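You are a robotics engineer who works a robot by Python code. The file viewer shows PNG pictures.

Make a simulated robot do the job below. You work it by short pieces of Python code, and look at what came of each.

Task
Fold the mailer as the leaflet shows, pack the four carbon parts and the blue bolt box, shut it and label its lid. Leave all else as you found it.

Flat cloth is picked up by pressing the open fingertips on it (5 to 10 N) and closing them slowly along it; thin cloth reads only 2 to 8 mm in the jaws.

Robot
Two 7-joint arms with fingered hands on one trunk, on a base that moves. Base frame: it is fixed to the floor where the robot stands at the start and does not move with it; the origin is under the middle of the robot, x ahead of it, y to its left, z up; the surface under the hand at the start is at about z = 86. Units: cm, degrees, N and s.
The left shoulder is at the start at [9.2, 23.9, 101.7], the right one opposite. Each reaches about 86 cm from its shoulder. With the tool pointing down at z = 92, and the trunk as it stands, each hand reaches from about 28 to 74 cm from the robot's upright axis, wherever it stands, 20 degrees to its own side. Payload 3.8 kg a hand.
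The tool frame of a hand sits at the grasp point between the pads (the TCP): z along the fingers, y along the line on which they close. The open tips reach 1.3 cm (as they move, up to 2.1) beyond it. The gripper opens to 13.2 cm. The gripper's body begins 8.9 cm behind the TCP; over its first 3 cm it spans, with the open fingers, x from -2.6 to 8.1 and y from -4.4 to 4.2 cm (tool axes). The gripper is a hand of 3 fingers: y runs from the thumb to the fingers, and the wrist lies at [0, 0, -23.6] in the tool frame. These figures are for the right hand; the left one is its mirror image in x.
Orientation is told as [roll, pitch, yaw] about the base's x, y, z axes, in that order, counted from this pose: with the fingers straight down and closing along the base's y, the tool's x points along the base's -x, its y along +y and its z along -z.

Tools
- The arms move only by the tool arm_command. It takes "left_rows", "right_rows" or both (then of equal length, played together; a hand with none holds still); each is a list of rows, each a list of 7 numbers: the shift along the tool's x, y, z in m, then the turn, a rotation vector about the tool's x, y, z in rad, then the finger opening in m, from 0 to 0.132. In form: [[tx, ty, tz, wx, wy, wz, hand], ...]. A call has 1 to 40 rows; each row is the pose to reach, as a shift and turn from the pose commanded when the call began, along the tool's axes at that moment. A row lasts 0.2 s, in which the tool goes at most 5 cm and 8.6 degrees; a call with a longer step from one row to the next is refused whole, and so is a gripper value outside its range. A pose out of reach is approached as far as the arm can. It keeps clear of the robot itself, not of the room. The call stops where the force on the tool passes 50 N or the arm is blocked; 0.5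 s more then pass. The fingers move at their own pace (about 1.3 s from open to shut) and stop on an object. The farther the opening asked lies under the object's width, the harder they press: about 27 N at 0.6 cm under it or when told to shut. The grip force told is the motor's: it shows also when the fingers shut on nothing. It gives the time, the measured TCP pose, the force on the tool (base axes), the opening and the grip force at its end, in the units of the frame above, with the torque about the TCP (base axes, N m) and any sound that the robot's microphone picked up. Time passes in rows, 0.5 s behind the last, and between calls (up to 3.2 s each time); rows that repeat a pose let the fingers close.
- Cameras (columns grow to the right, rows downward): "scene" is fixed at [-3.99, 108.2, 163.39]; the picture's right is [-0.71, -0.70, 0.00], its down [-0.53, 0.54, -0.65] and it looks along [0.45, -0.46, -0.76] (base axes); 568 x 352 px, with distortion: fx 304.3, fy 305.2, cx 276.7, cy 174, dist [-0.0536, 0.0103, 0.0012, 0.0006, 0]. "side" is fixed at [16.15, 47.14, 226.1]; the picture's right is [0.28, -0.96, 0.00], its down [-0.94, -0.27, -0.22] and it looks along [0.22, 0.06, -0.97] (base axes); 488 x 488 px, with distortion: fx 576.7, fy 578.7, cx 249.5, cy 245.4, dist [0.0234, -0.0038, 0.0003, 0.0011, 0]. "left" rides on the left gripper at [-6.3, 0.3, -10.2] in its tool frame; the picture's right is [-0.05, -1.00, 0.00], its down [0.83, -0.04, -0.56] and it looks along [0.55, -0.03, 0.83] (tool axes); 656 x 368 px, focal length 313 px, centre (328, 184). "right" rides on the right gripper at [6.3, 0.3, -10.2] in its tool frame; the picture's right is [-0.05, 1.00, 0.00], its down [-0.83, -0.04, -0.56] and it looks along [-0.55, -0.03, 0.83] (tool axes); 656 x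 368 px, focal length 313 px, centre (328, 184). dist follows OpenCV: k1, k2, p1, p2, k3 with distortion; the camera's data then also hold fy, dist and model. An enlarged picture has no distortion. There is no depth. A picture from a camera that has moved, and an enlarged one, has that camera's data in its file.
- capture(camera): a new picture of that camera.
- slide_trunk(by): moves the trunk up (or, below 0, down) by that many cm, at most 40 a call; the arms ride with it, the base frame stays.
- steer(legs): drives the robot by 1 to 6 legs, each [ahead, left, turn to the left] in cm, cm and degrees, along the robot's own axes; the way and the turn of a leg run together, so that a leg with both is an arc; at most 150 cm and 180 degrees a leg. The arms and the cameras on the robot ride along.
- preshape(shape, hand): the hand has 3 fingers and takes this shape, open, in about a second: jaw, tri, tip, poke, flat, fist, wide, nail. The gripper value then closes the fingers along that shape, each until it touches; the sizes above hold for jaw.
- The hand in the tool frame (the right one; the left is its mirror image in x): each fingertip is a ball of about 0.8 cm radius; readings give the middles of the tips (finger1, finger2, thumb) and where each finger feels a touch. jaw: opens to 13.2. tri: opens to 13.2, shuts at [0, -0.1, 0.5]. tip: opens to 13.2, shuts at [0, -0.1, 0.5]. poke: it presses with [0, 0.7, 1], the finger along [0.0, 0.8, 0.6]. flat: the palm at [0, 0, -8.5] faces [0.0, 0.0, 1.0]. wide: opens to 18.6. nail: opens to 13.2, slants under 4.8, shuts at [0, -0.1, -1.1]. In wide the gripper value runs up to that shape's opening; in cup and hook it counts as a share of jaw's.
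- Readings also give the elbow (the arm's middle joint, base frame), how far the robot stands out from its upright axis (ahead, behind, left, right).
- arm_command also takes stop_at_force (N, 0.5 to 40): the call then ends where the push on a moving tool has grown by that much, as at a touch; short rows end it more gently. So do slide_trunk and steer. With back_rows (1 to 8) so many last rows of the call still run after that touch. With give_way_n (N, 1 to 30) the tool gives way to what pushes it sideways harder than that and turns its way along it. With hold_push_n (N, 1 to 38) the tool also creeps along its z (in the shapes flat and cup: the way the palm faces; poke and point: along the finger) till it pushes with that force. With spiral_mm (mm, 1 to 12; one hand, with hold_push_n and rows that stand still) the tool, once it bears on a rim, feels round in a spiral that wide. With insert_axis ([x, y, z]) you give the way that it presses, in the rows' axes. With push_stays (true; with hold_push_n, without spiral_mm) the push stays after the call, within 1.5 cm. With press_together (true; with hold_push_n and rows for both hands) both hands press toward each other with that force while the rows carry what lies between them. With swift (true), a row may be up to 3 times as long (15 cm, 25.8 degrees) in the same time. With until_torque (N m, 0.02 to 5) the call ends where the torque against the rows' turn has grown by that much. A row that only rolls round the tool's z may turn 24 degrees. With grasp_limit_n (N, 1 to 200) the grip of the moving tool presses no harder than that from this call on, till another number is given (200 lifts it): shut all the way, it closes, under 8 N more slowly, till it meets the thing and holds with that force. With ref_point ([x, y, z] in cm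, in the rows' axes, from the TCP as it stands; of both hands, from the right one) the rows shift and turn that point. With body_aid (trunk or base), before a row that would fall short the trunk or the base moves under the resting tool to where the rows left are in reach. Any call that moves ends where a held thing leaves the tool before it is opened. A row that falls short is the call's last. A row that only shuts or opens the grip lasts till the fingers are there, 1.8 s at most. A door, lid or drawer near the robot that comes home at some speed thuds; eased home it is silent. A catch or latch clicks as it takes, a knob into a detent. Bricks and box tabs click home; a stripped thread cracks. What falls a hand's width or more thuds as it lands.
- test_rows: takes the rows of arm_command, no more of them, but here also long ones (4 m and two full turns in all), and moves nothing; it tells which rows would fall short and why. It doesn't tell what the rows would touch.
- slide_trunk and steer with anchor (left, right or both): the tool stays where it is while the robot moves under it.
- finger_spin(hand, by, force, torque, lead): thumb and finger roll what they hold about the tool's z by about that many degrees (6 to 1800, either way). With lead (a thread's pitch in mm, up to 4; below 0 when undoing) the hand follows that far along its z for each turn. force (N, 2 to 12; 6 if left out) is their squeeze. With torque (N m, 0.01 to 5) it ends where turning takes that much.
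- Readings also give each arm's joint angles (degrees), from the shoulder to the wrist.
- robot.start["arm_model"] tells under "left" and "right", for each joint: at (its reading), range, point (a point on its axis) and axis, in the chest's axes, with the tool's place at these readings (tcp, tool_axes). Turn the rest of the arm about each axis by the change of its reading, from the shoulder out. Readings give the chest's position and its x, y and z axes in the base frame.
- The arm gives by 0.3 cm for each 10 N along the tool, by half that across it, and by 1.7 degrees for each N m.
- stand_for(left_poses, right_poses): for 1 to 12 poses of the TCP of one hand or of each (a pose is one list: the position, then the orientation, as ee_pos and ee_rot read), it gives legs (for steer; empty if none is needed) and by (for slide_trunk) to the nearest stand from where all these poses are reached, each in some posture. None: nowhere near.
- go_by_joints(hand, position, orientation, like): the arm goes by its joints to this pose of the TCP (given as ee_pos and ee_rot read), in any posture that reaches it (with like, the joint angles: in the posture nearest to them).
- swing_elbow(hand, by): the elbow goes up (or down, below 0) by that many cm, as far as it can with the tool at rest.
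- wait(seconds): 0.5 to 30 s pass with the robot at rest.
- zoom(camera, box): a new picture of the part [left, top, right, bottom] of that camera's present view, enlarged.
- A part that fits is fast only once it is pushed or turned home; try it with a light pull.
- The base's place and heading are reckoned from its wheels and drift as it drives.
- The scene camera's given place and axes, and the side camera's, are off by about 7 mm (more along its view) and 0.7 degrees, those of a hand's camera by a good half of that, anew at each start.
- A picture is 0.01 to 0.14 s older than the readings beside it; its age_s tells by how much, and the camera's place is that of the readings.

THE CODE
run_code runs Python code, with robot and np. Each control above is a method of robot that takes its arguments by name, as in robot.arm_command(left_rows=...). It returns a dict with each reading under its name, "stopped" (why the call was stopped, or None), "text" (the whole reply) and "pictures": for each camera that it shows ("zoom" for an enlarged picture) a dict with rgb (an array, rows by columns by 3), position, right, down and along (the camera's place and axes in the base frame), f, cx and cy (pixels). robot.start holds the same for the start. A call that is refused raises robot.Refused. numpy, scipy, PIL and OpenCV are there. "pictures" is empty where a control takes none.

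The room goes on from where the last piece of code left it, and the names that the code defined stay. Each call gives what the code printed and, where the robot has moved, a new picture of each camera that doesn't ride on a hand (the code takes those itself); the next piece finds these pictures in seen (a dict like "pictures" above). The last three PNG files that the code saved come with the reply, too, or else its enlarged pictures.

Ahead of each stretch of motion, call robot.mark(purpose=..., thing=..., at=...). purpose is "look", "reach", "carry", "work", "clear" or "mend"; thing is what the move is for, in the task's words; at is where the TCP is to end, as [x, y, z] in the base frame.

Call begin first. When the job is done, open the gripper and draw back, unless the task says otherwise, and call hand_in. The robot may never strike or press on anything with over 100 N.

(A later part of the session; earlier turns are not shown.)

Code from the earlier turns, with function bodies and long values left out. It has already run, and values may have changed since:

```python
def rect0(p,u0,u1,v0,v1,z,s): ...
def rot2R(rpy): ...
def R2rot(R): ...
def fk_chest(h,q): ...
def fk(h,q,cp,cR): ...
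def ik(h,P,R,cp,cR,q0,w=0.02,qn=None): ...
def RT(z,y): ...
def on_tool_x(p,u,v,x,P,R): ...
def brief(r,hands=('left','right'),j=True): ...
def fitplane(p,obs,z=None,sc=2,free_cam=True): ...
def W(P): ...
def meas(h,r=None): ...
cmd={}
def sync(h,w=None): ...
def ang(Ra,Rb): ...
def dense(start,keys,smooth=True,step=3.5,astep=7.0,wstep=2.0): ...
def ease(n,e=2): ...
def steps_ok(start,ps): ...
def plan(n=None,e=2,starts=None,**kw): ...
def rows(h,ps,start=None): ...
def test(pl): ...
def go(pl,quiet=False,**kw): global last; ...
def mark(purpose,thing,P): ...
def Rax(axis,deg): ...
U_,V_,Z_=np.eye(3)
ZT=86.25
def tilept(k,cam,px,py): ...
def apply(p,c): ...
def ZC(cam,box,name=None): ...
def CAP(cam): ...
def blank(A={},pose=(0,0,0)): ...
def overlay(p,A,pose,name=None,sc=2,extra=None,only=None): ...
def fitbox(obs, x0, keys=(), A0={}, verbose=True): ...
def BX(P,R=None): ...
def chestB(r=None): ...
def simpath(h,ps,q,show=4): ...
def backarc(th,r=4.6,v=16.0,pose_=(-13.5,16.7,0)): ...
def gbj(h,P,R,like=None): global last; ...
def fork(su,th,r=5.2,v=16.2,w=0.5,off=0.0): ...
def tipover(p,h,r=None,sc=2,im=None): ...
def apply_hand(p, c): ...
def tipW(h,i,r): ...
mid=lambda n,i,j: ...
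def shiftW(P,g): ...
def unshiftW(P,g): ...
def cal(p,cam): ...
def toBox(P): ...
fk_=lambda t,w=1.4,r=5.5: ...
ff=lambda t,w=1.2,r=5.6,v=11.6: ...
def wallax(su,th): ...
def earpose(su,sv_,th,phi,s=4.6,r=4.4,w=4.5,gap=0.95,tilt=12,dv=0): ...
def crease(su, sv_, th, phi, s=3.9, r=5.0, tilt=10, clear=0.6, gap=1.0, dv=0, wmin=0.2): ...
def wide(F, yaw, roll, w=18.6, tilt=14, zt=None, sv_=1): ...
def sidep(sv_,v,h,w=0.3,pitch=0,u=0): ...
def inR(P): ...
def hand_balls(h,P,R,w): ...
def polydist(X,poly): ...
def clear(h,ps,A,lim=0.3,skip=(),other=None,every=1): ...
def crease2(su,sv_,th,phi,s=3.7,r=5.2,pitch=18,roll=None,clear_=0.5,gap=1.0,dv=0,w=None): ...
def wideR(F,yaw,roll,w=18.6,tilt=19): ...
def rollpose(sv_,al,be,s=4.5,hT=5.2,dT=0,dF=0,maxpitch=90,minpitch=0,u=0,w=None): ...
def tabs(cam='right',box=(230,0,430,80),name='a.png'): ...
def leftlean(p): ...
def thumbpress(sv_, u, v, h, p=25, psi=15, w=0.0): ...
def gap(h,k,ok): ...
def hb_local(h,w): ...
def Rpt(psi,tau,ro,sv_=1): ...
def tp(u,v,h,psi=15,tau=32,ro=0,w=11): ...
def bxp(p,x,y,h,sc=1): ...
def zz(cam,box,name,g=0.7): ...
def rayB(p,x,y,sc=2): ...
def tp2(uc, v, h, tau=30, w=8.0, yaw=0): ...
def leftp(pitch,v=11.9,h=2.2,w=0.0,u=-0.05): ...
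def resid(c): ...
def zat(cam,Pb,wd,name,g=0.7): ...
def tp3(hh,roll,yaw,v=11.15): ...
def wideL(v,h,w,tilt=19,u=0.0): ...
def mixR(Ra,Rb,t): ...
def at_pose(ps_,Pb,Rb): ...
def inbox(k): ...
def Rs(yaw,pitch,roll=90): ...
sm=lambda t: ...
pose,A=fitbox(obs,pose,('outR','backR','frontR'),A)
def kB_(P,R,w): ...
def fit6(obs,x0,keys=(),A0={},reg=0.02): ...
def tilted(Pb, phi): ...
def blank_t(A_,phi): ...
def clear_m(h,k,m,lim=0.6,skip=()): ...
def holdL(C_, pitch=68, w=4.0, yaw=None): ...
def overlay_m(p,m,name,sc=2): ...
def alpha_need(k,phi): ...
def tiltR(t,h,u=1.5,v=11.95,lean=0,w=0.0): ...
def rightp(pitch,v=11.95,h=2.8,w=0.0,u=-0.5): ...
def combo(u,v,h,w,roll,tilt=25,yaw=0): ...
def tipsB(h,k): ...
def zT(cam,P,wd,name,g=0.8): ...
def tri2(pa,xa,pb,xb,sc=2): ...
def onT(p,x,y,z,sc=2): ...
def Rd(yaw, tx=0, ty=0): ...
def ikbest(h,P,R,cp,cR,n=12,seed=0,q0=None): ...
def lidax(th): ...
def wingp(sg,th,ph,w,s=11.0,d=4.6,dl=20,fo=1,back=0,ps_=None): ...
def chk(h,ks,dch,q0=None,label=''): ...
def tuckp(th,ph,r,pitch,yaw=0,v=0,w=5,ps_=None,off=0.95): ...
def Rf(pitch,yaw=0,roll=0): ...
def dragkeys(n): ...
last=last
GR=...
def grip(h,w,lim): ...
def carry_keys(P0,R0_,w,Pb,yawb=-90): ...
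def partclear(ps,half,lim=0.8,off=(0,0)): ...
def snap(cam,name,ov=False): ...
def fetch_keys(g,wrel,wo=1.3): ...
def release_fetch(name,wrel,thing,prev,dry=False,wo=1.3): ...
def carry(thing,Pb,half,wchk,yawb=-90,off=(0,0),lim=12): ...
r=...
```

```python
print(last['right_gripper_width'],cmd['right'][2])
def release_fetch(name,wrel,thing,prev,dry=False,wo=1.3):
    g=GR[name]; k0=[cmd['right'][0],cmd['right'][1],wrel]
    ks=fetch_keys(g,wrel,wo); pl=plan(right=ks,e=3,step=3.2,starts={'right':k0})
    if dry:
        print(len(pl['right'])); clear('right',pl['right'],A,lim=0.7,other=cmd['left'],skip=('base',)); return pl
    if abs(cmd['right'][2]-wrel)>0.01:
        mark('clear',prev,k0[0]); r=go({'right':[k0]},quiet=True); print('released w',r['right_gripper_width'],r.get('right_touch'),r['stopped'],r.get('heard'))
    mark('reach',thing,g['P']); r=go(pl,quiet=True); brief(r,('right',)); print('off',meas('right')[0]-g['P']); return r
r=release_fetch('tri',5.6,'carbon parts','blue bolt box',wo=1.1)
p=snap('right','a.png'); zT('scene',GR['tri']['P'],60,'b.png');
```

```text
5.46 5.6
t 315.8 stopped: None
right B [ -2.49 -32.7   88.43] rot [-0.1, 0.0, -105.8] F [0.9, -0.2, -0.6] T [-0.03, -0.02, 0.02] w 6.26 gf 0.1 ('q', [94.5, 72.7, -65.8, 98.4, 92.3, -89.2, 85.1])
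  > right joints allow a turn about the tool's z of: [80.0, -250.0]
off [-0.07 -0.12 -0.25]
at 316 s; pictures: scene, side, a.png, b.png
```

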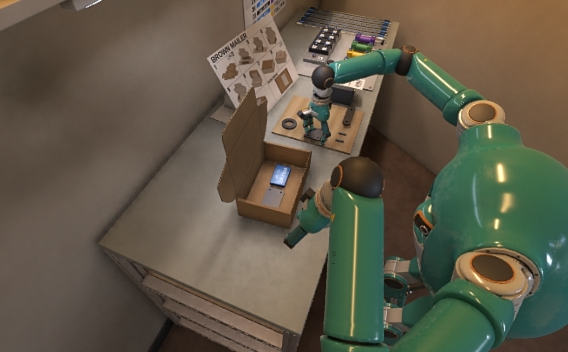

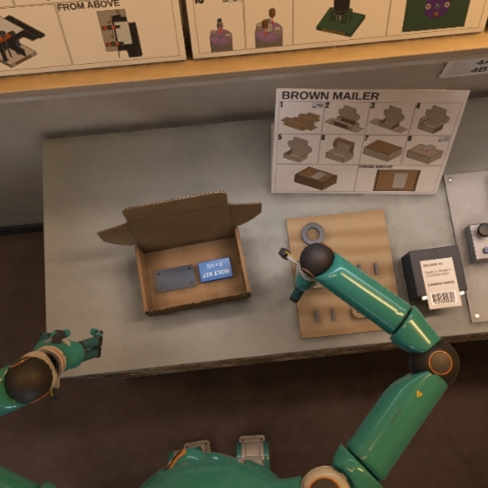

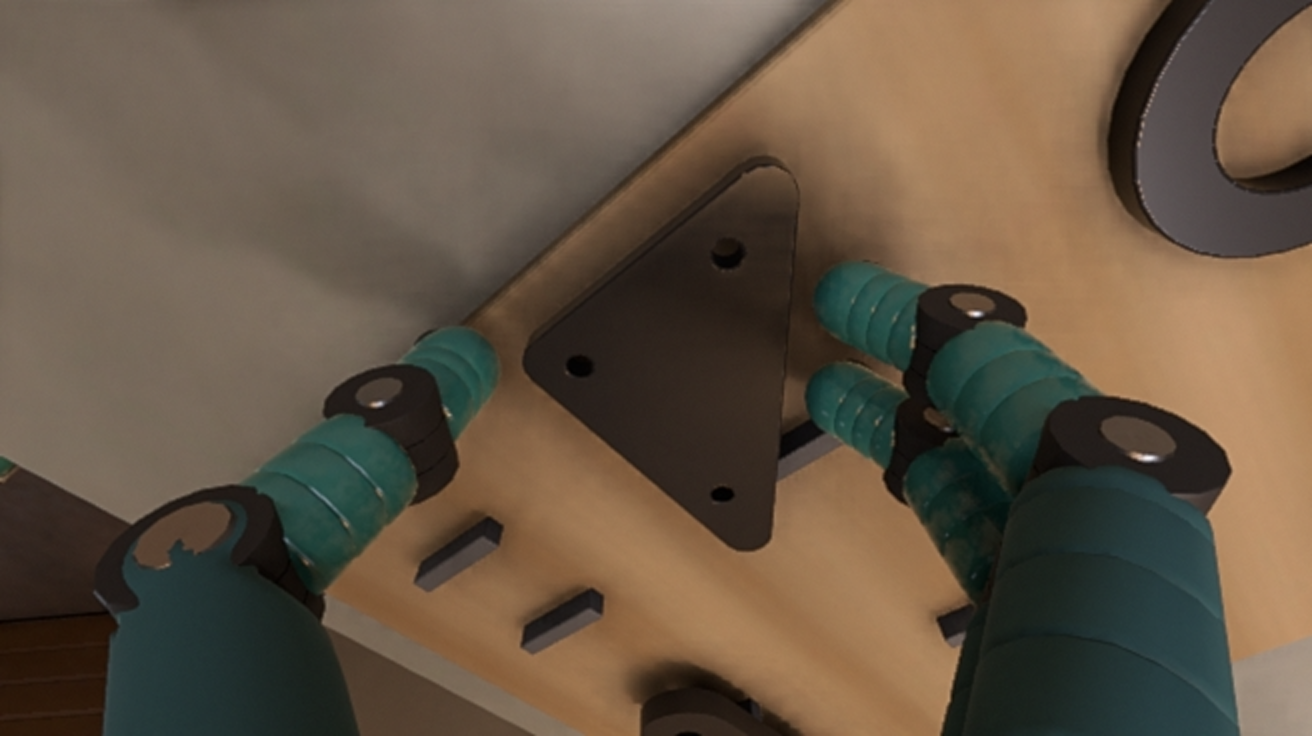

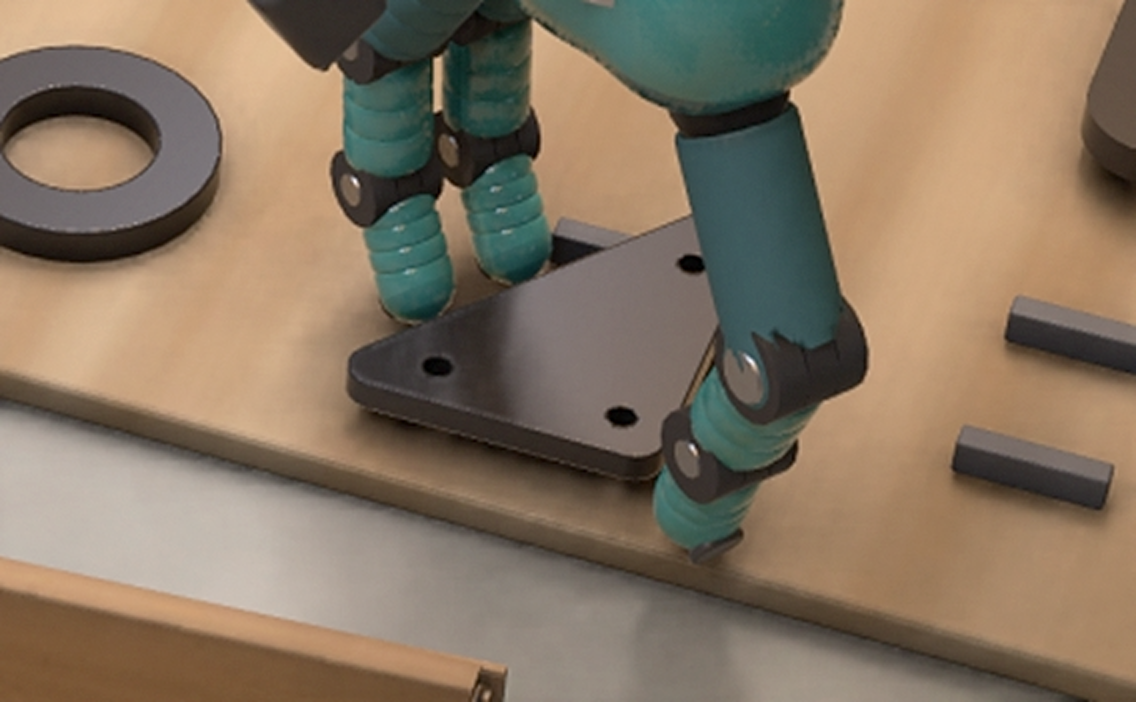

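```python
r=grip('right',GR['tri']['w']-1.0,10)
snap('right','c.png')
if all(t is not None for t in r['right_touch']) and abs(r['right_gripper_width']-4.9)<0.5:
    r=carry('carbon parts',(0.2,5.4,2.15),(4.7,2.6),6.0,off=(-0.7,0),lim=10)
snap('right','a.png',True); zat('scene',(0,3,3),90,'b.png');
```

```text
t 317.2 stopped: None
right B [ -2.48 -32.69  88.47] rot [-0.1, 0.1, -105.8] F [0.8, -0.7, 0.7] T [0.01, 0.03, -0.01] w 4.82 gf 10.1 ('q', [94.5, 72.8, -65.7, 98.4, 92.3, -89.2, 85.1])
  > left_mean force: [-0.06, 0.14, 0.05]
  > right_mean force: [-0.03, 0.05, -0.11]
  > right_touch: [[1.16, 2.69, 0.45], [-1.08, 2.62, 0.49], [0.14, -2.59, 0.4]]
  > right joints allow a turn about the tool's z of: [80.0, -250.0]
[[1.13, 3.13, 0.54], [-1.2, 3.2, 0.54], [0.01, -3.33, 0.48]]
20 part clear (np.float64(2.17), 'inL', 16)
t 321.7 stopped: None
right B [ 1.89 -0.65 88.21] rot [0.0, 0.2, -62.9] F [0.5, -0.2, -0.1] T [0.01, -0.01, 0.03] w 4.75 gf 9.9 ('q', [111.8, 22.5, -71.2, 60.8, 87.8, -91.9, 56.6])
  > right_touch: [[1.14, 2.64, 0.5], [-1.06, 2.53, 0.55], [0.28, -2.63, 0.42]]
  > right joints allow a turn about the tool's z of: [110.0, -220.0]
[0.24 5.35 1.96]
at 322 s; pictures: scene, side, c.png, a.png, b.png
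```

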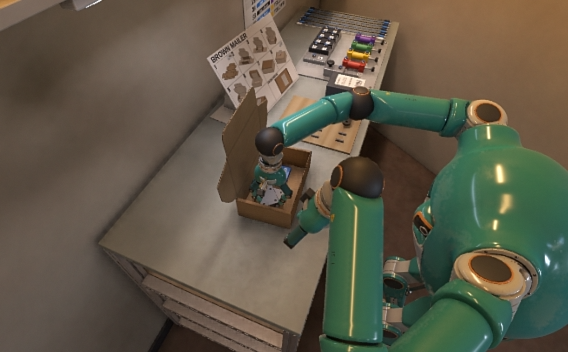

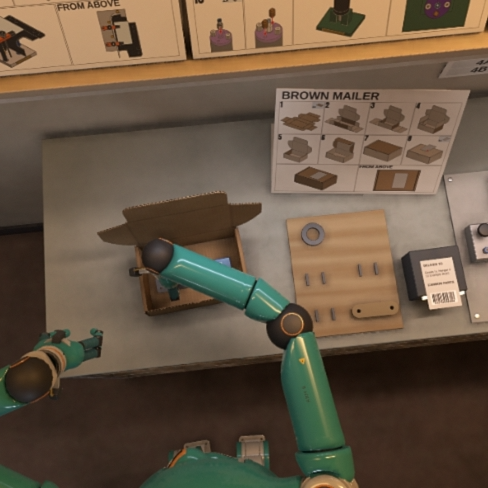

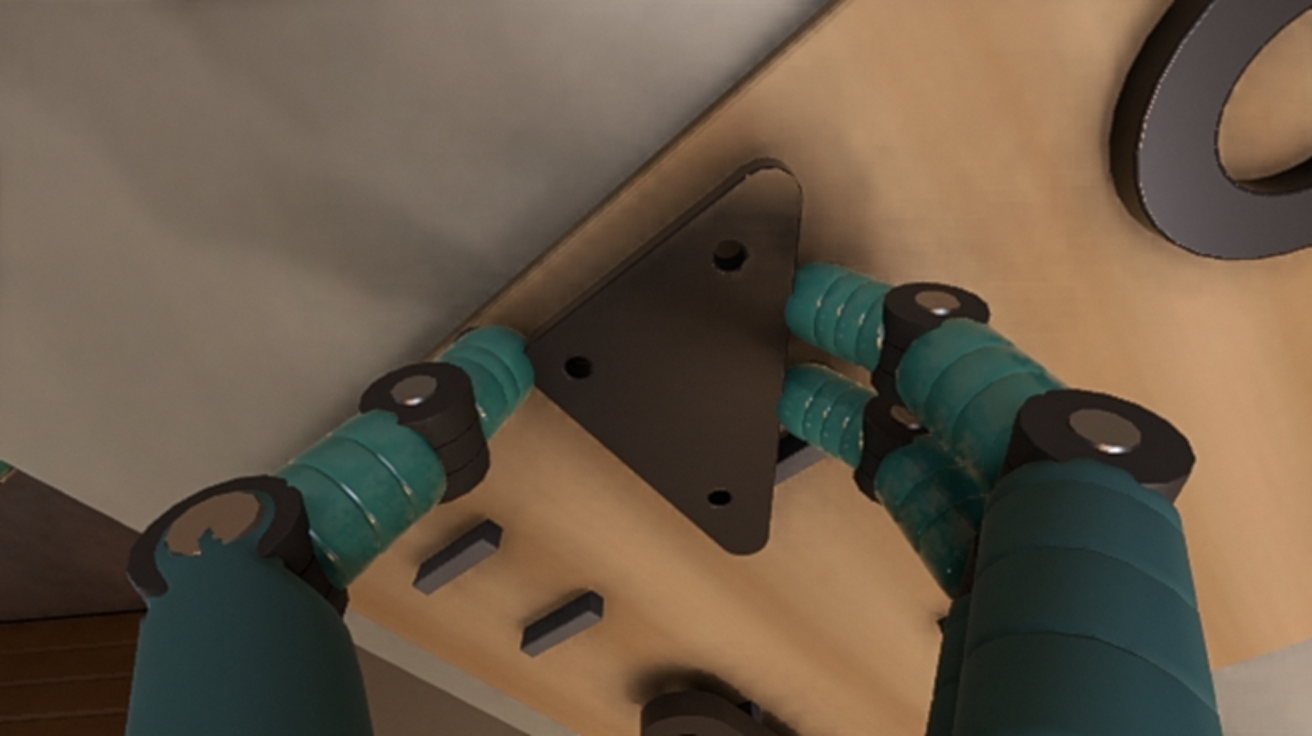

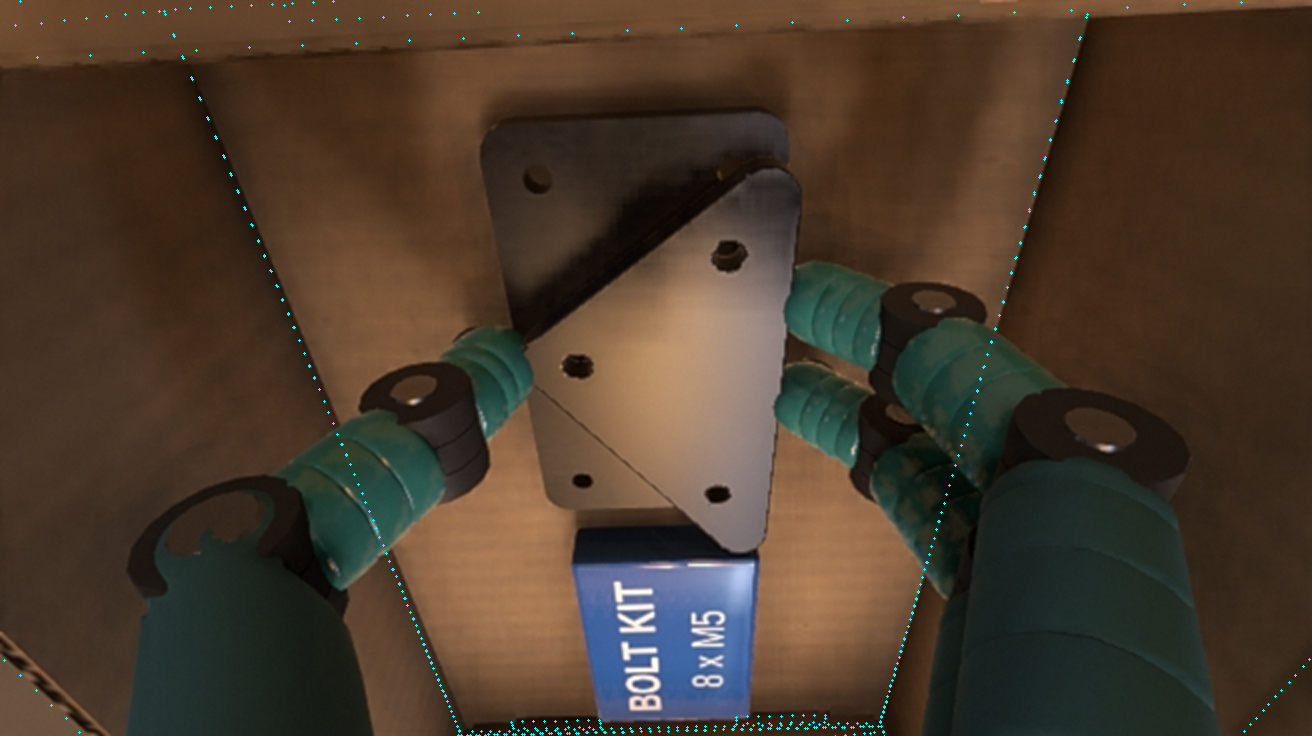

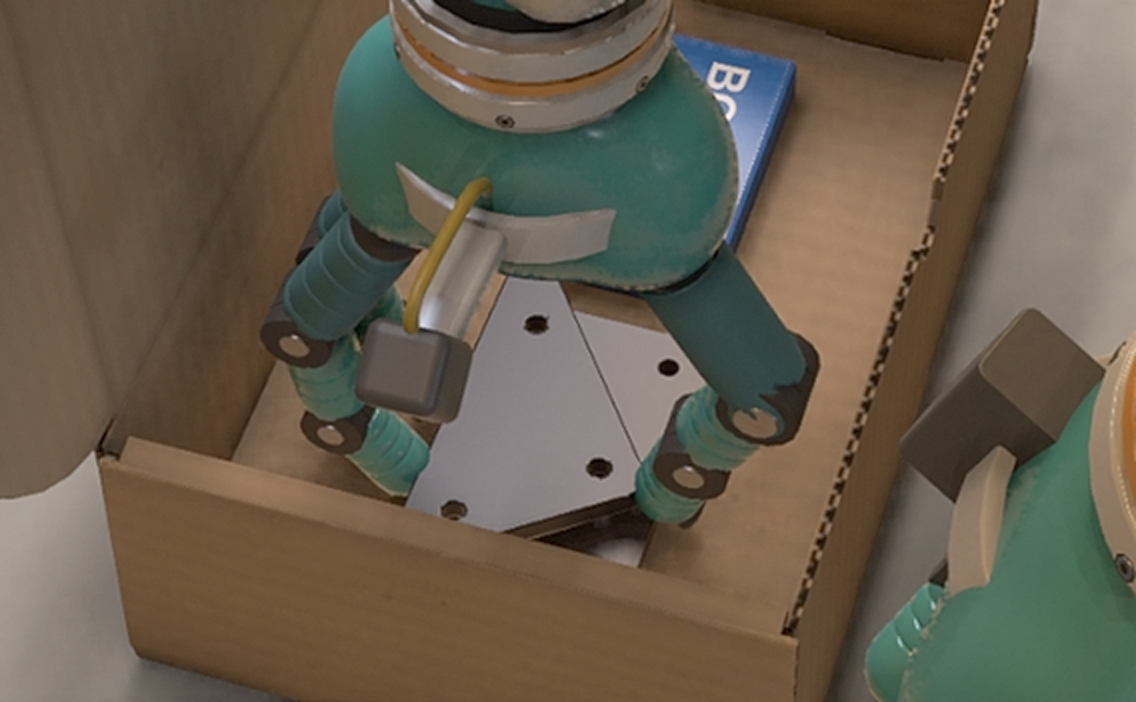

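```python
cmd['right'][0]=cmd['right'][0]-np.array([0,0,0.15])
GR['link']['P']=np.array([-11.06,-48.25,88.72])
pl=release_fetch('link',5.8,'carbon parts','carbon parts',dry=True,wo=1.4)
r=release_fetch('link',5.8,'carbon parts','carbon parts',wo=1.4)
snap('right','c.png')
if not r['stopped'] and np.linalg.norm(r['right_force'])<3 and np.linalg.norm(meas('right')[0]-GR['link']['P'])<0.35:
    r=grip('right',GR['link']['w']-1.0,12)
snap('right','a.png'); zat('side',(0,0,3),150,'b.png');
```

```text
23
released w 5.69 None None None
t 327.7 stopped: None
right B [-11.08 -48.2   88.76] rot [-0.2, 0.1, -67.6] F [-0.2, -0.3, -0.2] T [-0.01, -0.03, -0.02] w 4.7 gf 0.0 ('q', [80.2, 101.0, -61.6, 107.8, 99.9, -80.0, 27.6])
  > right joints allow a turn about the tool's z of: [140.0, -200.0]
off [-0.02  0.05  0.04]
t 328.8 stopped: None
right B [-11.07 -48.19  88.77] rot [-0.1, 0.1, -67.6] F [-0.3, -1.1, -0.9] T [0.05, -0.01, 0.02] w 2.99 gf 12.2 ('q', [80.2, 101.1, -61.6, 107.8, 99.9, -80.0, 27.7])
  > left_mean force: [-0.08, -0.17, -0.06]
  > right_mean force: [-0.02, -0.22, -0.18]
  > right_touch: [[1.23, 1.57, 0.46], [-1.21, 1.57, 0.49], [-0.03, -1.71, 0.3]]
  > right joints allow a turn about the tool's z of: [140.0, -200.0]
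[[1.16, 2.1, 0.5], [-1.19, 2.15, 0.49], [-0.08, -2.22, 0.29]]
at 329 s; pictures: scene, side, c.png, a.png, b.png
```

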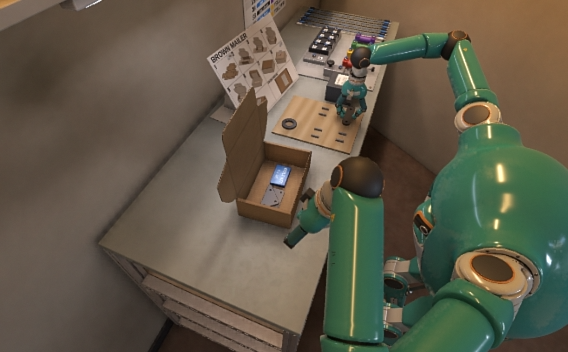

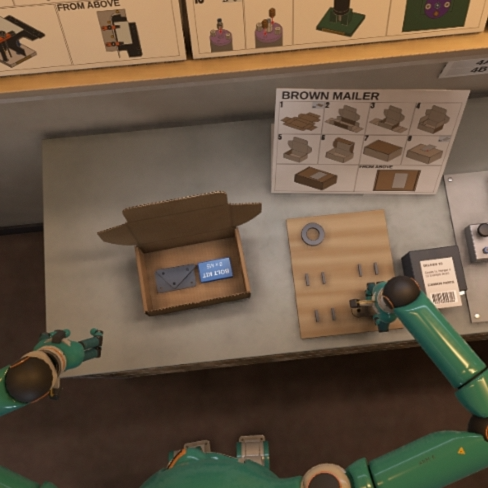

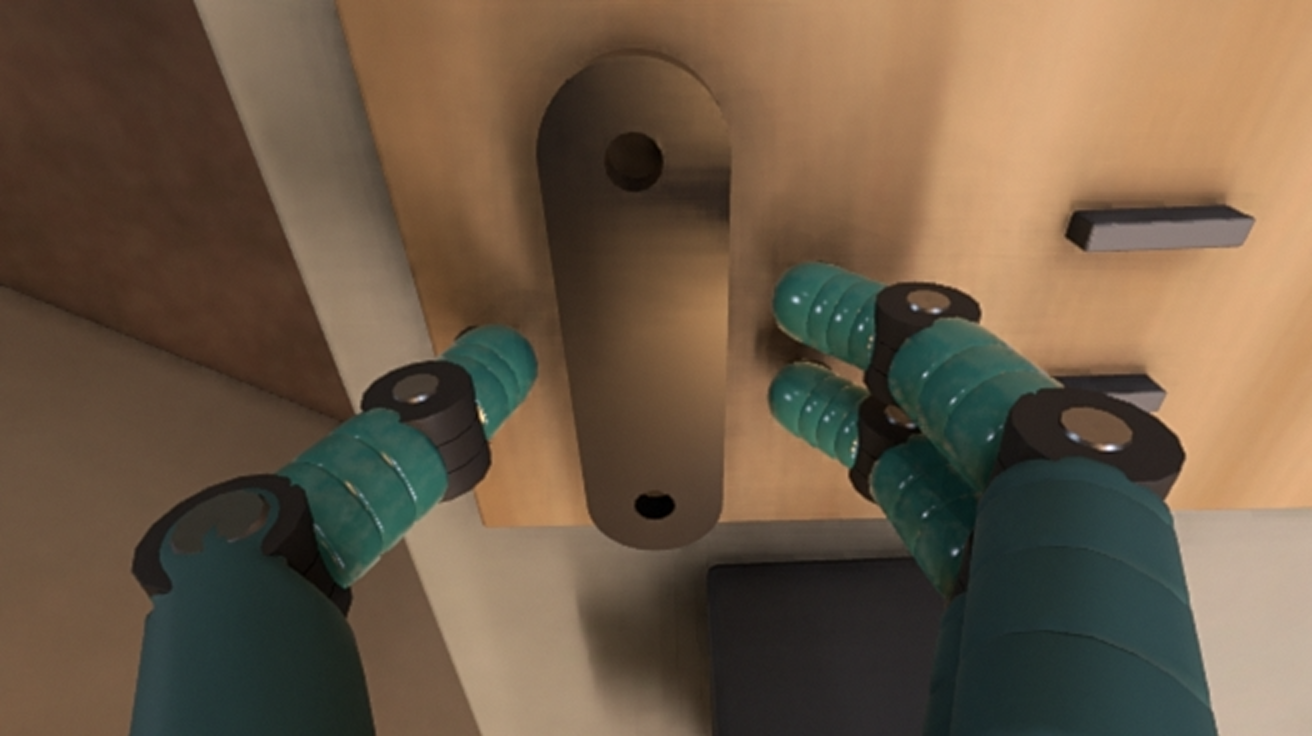

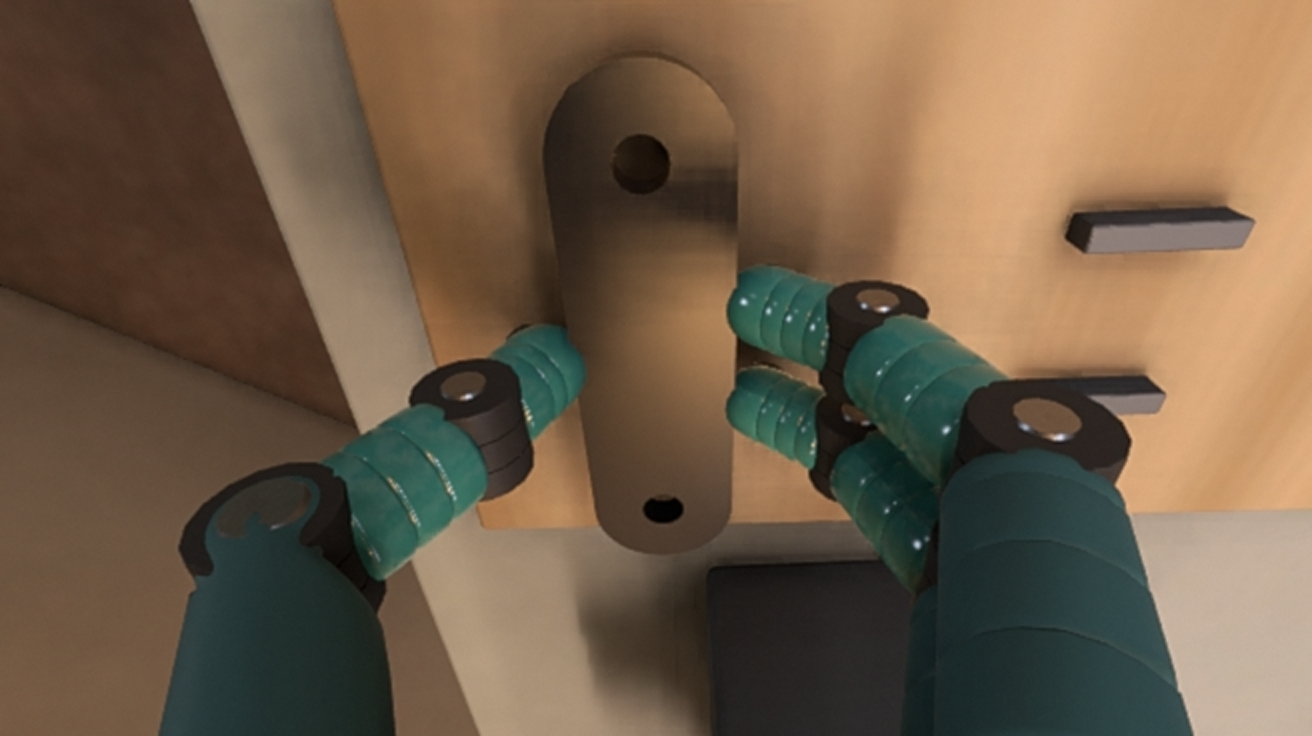

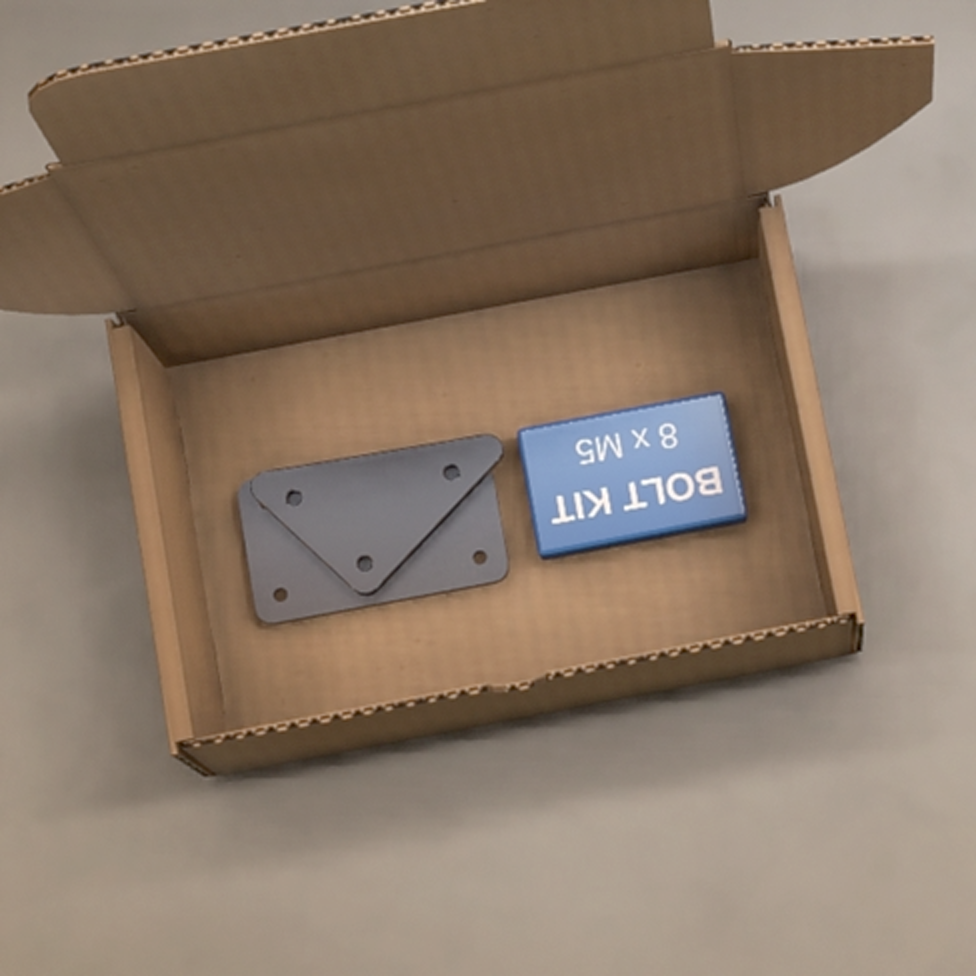

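```python
r=carry('carbon parts',(0.2,-4.55,2.97),(5.6,1.6),4.0)
snap('right','a.png',True); zat('scene',(0,-3,3),90,'b.png');
```

```text
22 part clear (np.float64(1.19), 'inR', 17)
t 333.6 stopped: None
right B [  2.68 -10.58  89.26] rot [0.2, -0.1, -62.8] F [0.7, 0.2, -0.5] T [-0.01, 0.0, 0.0] w 3.0 gf 12.2 ('q', [107.0, 37.6, -68.7, 74.1, 87.8, -93.6, 53.9])
  > right_touch: [[1.17, 1.56, 0.5], [-1.21, 1.54, 0.52], [-0.03, -1.56, 0.35]]
  > right joints allow a turn about the tool's z of: [120.0, -220.0]
[ 0.19 -4.61  3.01]
at 334 s; pictures: scene, side, a.png, b.png
```

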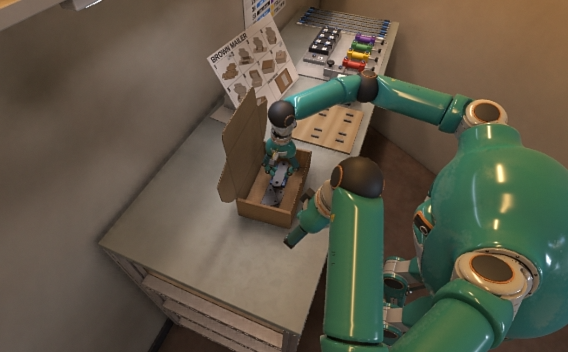

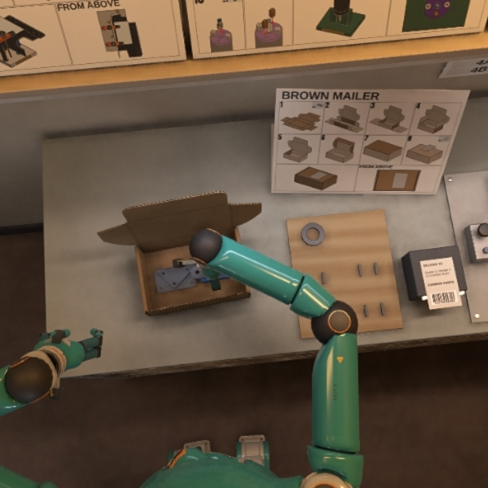

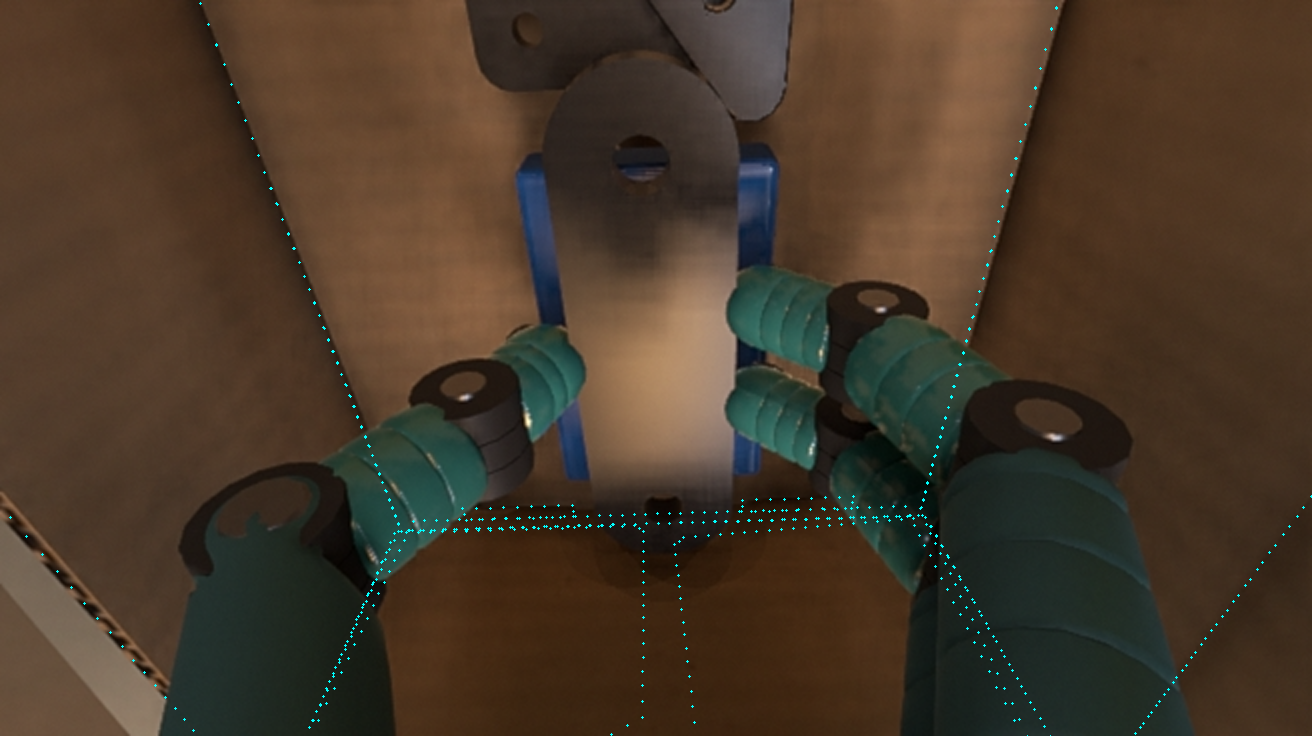

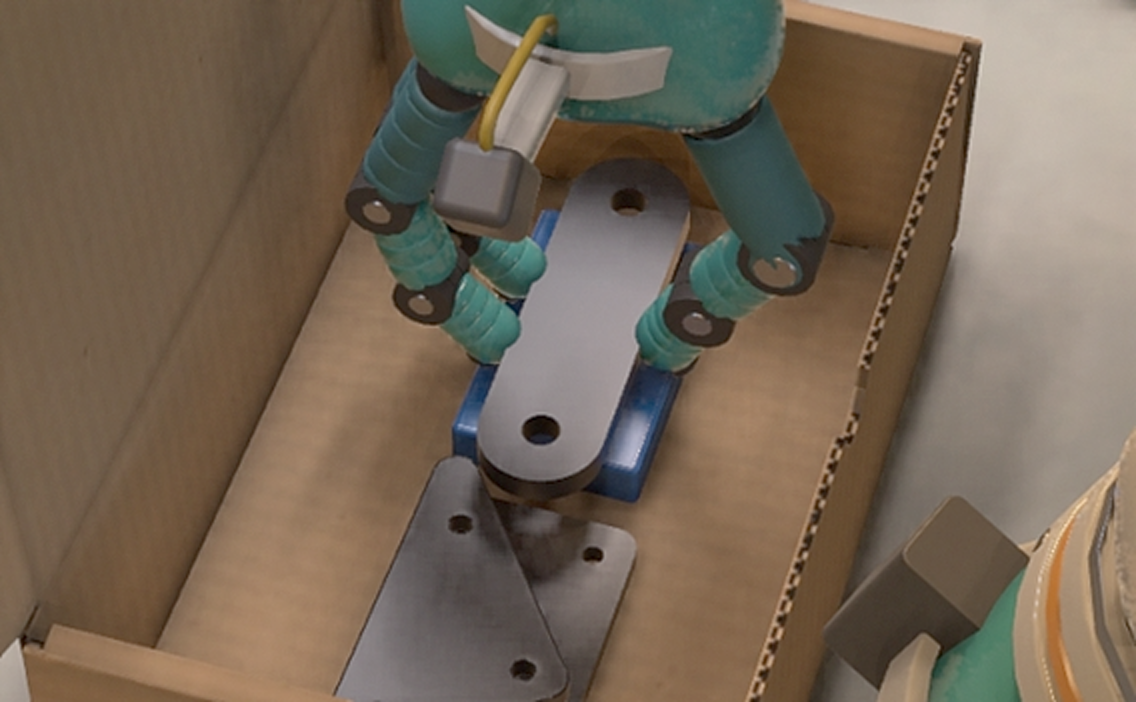

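```python
g=GR['ring']; g['yaw']=-68; g['P']=np.array([9.0,-35.95,88.42])
P0,R0r,_=cmd['right']; wrel=4.0; Re=Rd(g['yaw']); w=6.9; Pe=g['P']
k0=[P0,R0r,wrel]
ks=[[P0+[0,0,2],R0r,wrel],[np.array([*P0[:2],ZT+8]),R0r,wrel],[np.array([2.6,-13,ZT+11]),R0r,wrel],[np.array([2.6,-19,ZT+11.8]),mixR(R0r,Re,0.2),5],[np.array([3.6,-28,ZT+11]),mixR(R0r,Re,0.7),6.5],
    [np.array([7.6,-34.8,ZT+8]),Re,w],[Pe+[0,0,3],Re,w],[Pe+[0,0,1],Re,w],[Pe,Re,w]]
pl=plan(right=ks,e=4,step=3.2,starts={'right':k0}); print(len(pl['right'])); clear('right',pl['right'],A,lim=1.2,other=cmd['left'],skip=('base',))
pz=CAP('side'); print([onT(pz,*x,86.0,sc=2) for x in [(543,386),(871,387)]])
```

```text
17
right 16 [  4.4 -30.4   2.2] ['table/thtip 0.9']
[array([ 21.22, -27.09,  86.  ]), array([ 16.77, -68.42,  86.  ])]
at 334 s; pictures: none, as the robot has not moved
```

```python
mark('clear','carbon parts',P0); r=go({'right':[k0]},quiet=True); print(r['right_gripper_width'],r.get('right_touch'))
mark('reach','carbon parts',Pe); r=go(pl,quiet=True); brief(r,('right',)); print('off',meas('right')[0]-Pe)
snap('right','c.png')
if not r['stopped'] and np.linalg.norm(r['right_force'])<4 and np.linalg.norm(meas('right')[0]-Pe)<0.35:
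    r=grip('right',4.3,10)
snap('right','a.png'); zT('scene',Pe,50,'b.png');
```

```text
4.02 None
t 338.4 stopped: None
right B [  8.88 -36.09  88.3 ] rot [-0.2, -0.2, -45.7] F [-0.3, -0.6, 0.9] T [-0.02, 0.02, -0.02] w 6.71 gf 0.0 ('q', [100.7, 57.7, -67.3, 60.1, 89.1, -91.9, 2.1])
  > right joints allow a turn about the tool's z of: [170.0, -170.0]
off [-0.12 -0.14 -0.12]
t 339.5 stopped: None
right B [  9.   -35.97  88.46] rot [-0.2, -0.2, -45.7] F [-0.4, 0.5, 0.7] T [-0.05, 0.02, -0.04] w 4.97 gf 6.3 ('q', [100.7, 57.7, -67.3, 60.1, 89.1, -92.0, 2.2])
  > left_mean force: [-0.1, -0.19, 0.14]
  > right_mean force: [-0.4, -0.09, 0.5]
  > right_touch: [[0.99, 2.82, 0.72], [-0.98, 2.71, 0.79], [-0.1, -2.79, 0.76]]
  > right joints allow a turn about the tool's z of: [170.0, -170.0]
[[1.13, 3.23, 0.43], [-1.23, 3.42, 0.5], [-0.06, -3.35, 0.36]]
at 340 s; pictures: scene, side, c.png, a.png, b.png
```

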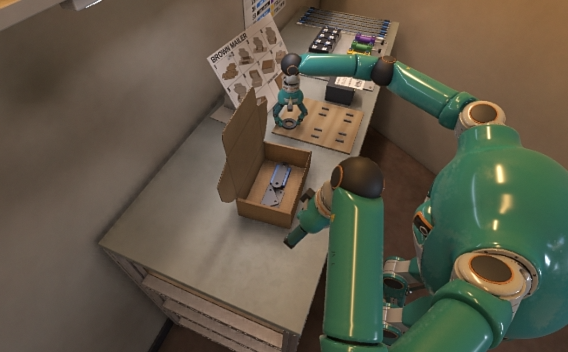

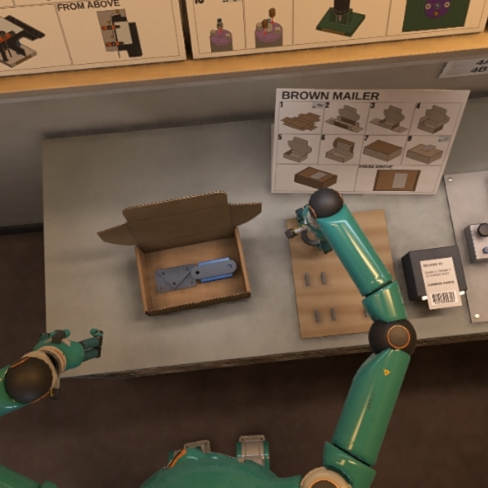

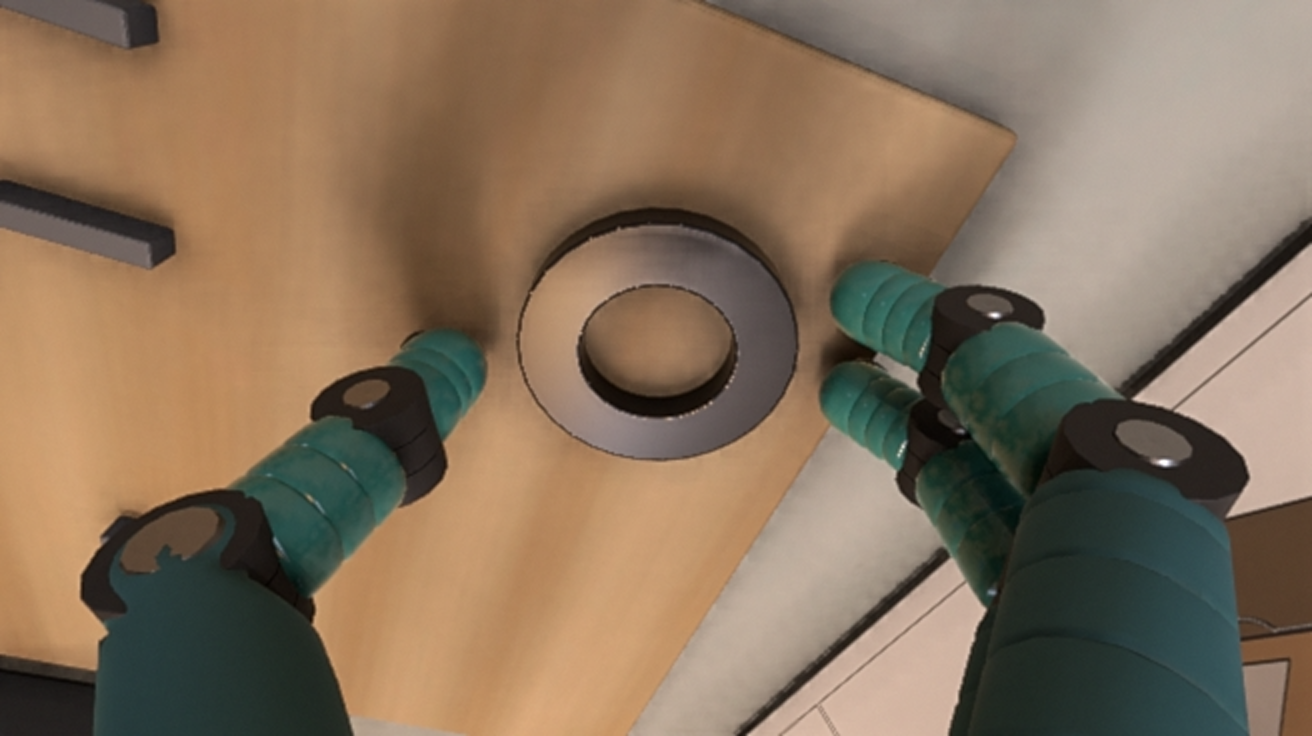

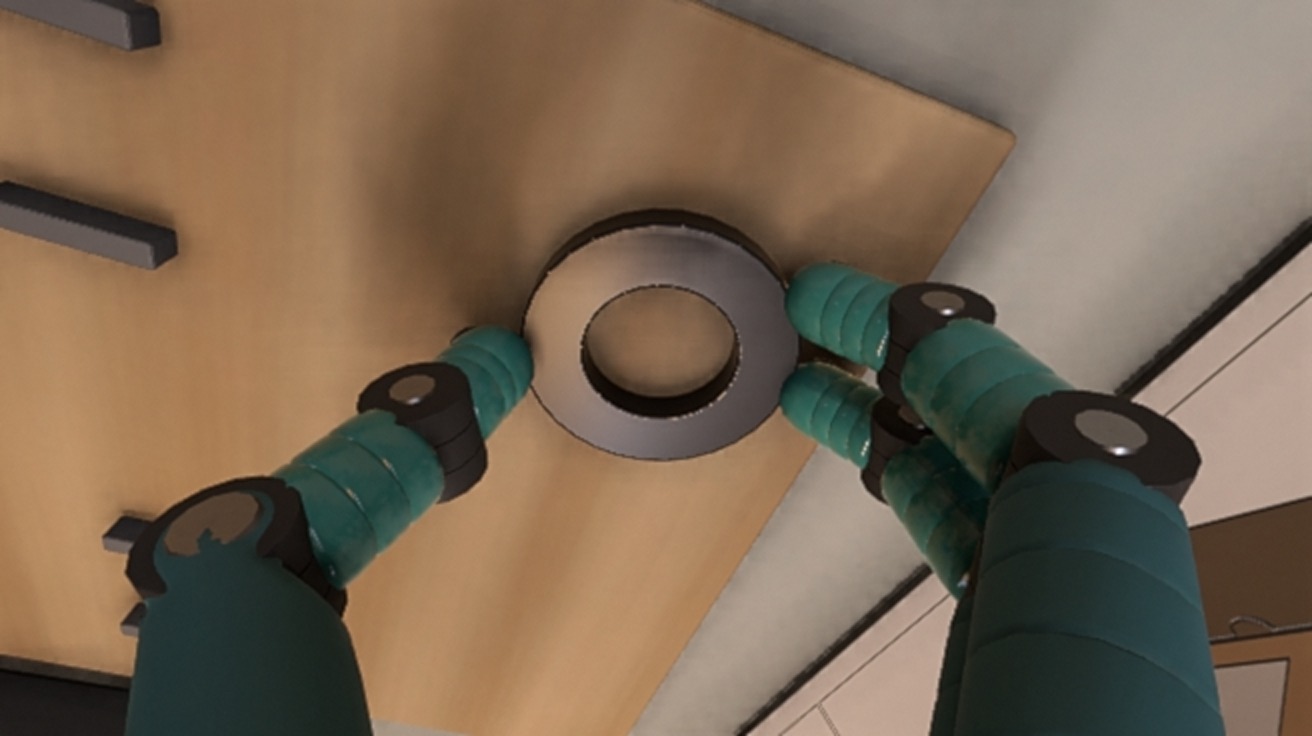

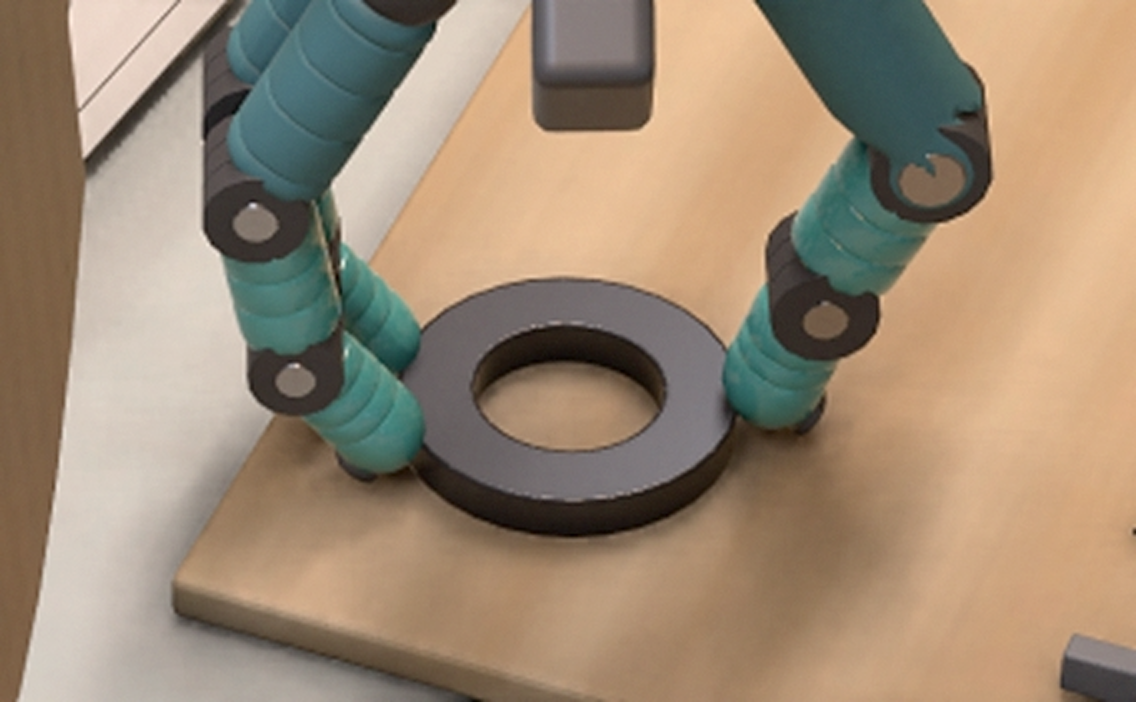

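```python
P0,R0r,_=cmd['right']; R1=R0r@Rax(U_,-1.0); P1=P0-np.array([0,0,0.3])
mark('reach','carbon parts',P1)
r=go({'right':[[P0,R0r,5.7],[P1,R1,5.7],[P1,R1,5.7],[P1,R1,4.3]]},quiet=True,grasp_limit_n=10); brief(r,('right',)); print(r['right_fingertips'])
zT('scene',Pe,50,'b.png');
```

```text
t 341.6 stopped: None
right B [  8.92 -36.06  88.4 ] rot [0.7, -0.2, -45.7] F [-1.6, -1.8, 4.1] T [-0.09, 0.03, 0.01] w 5.17 gf 9.7 ('q', [100.1, 58.5, -66.9, 61.6, 88.9, -91.1, 2.8])
  > left_mean force: [0.0, 0.28, -0.32]
  > right_mean force: [-0.72, -0.99, 4.46]
  > right_touch: [[1.03, 2.69, 0.56], [-0.95, 2.83, 0.62], [-0.08, -3.0, 0.69]]
  > right joints allow a turn about the tool's z of: [170.0, -170.0]
[[1.13, 3.23, 0.43], [-1.23, 3.42, 0.5], [0.0, -3.42, 0.41]]
at 342 s; pictures: scene, side, b.png
```

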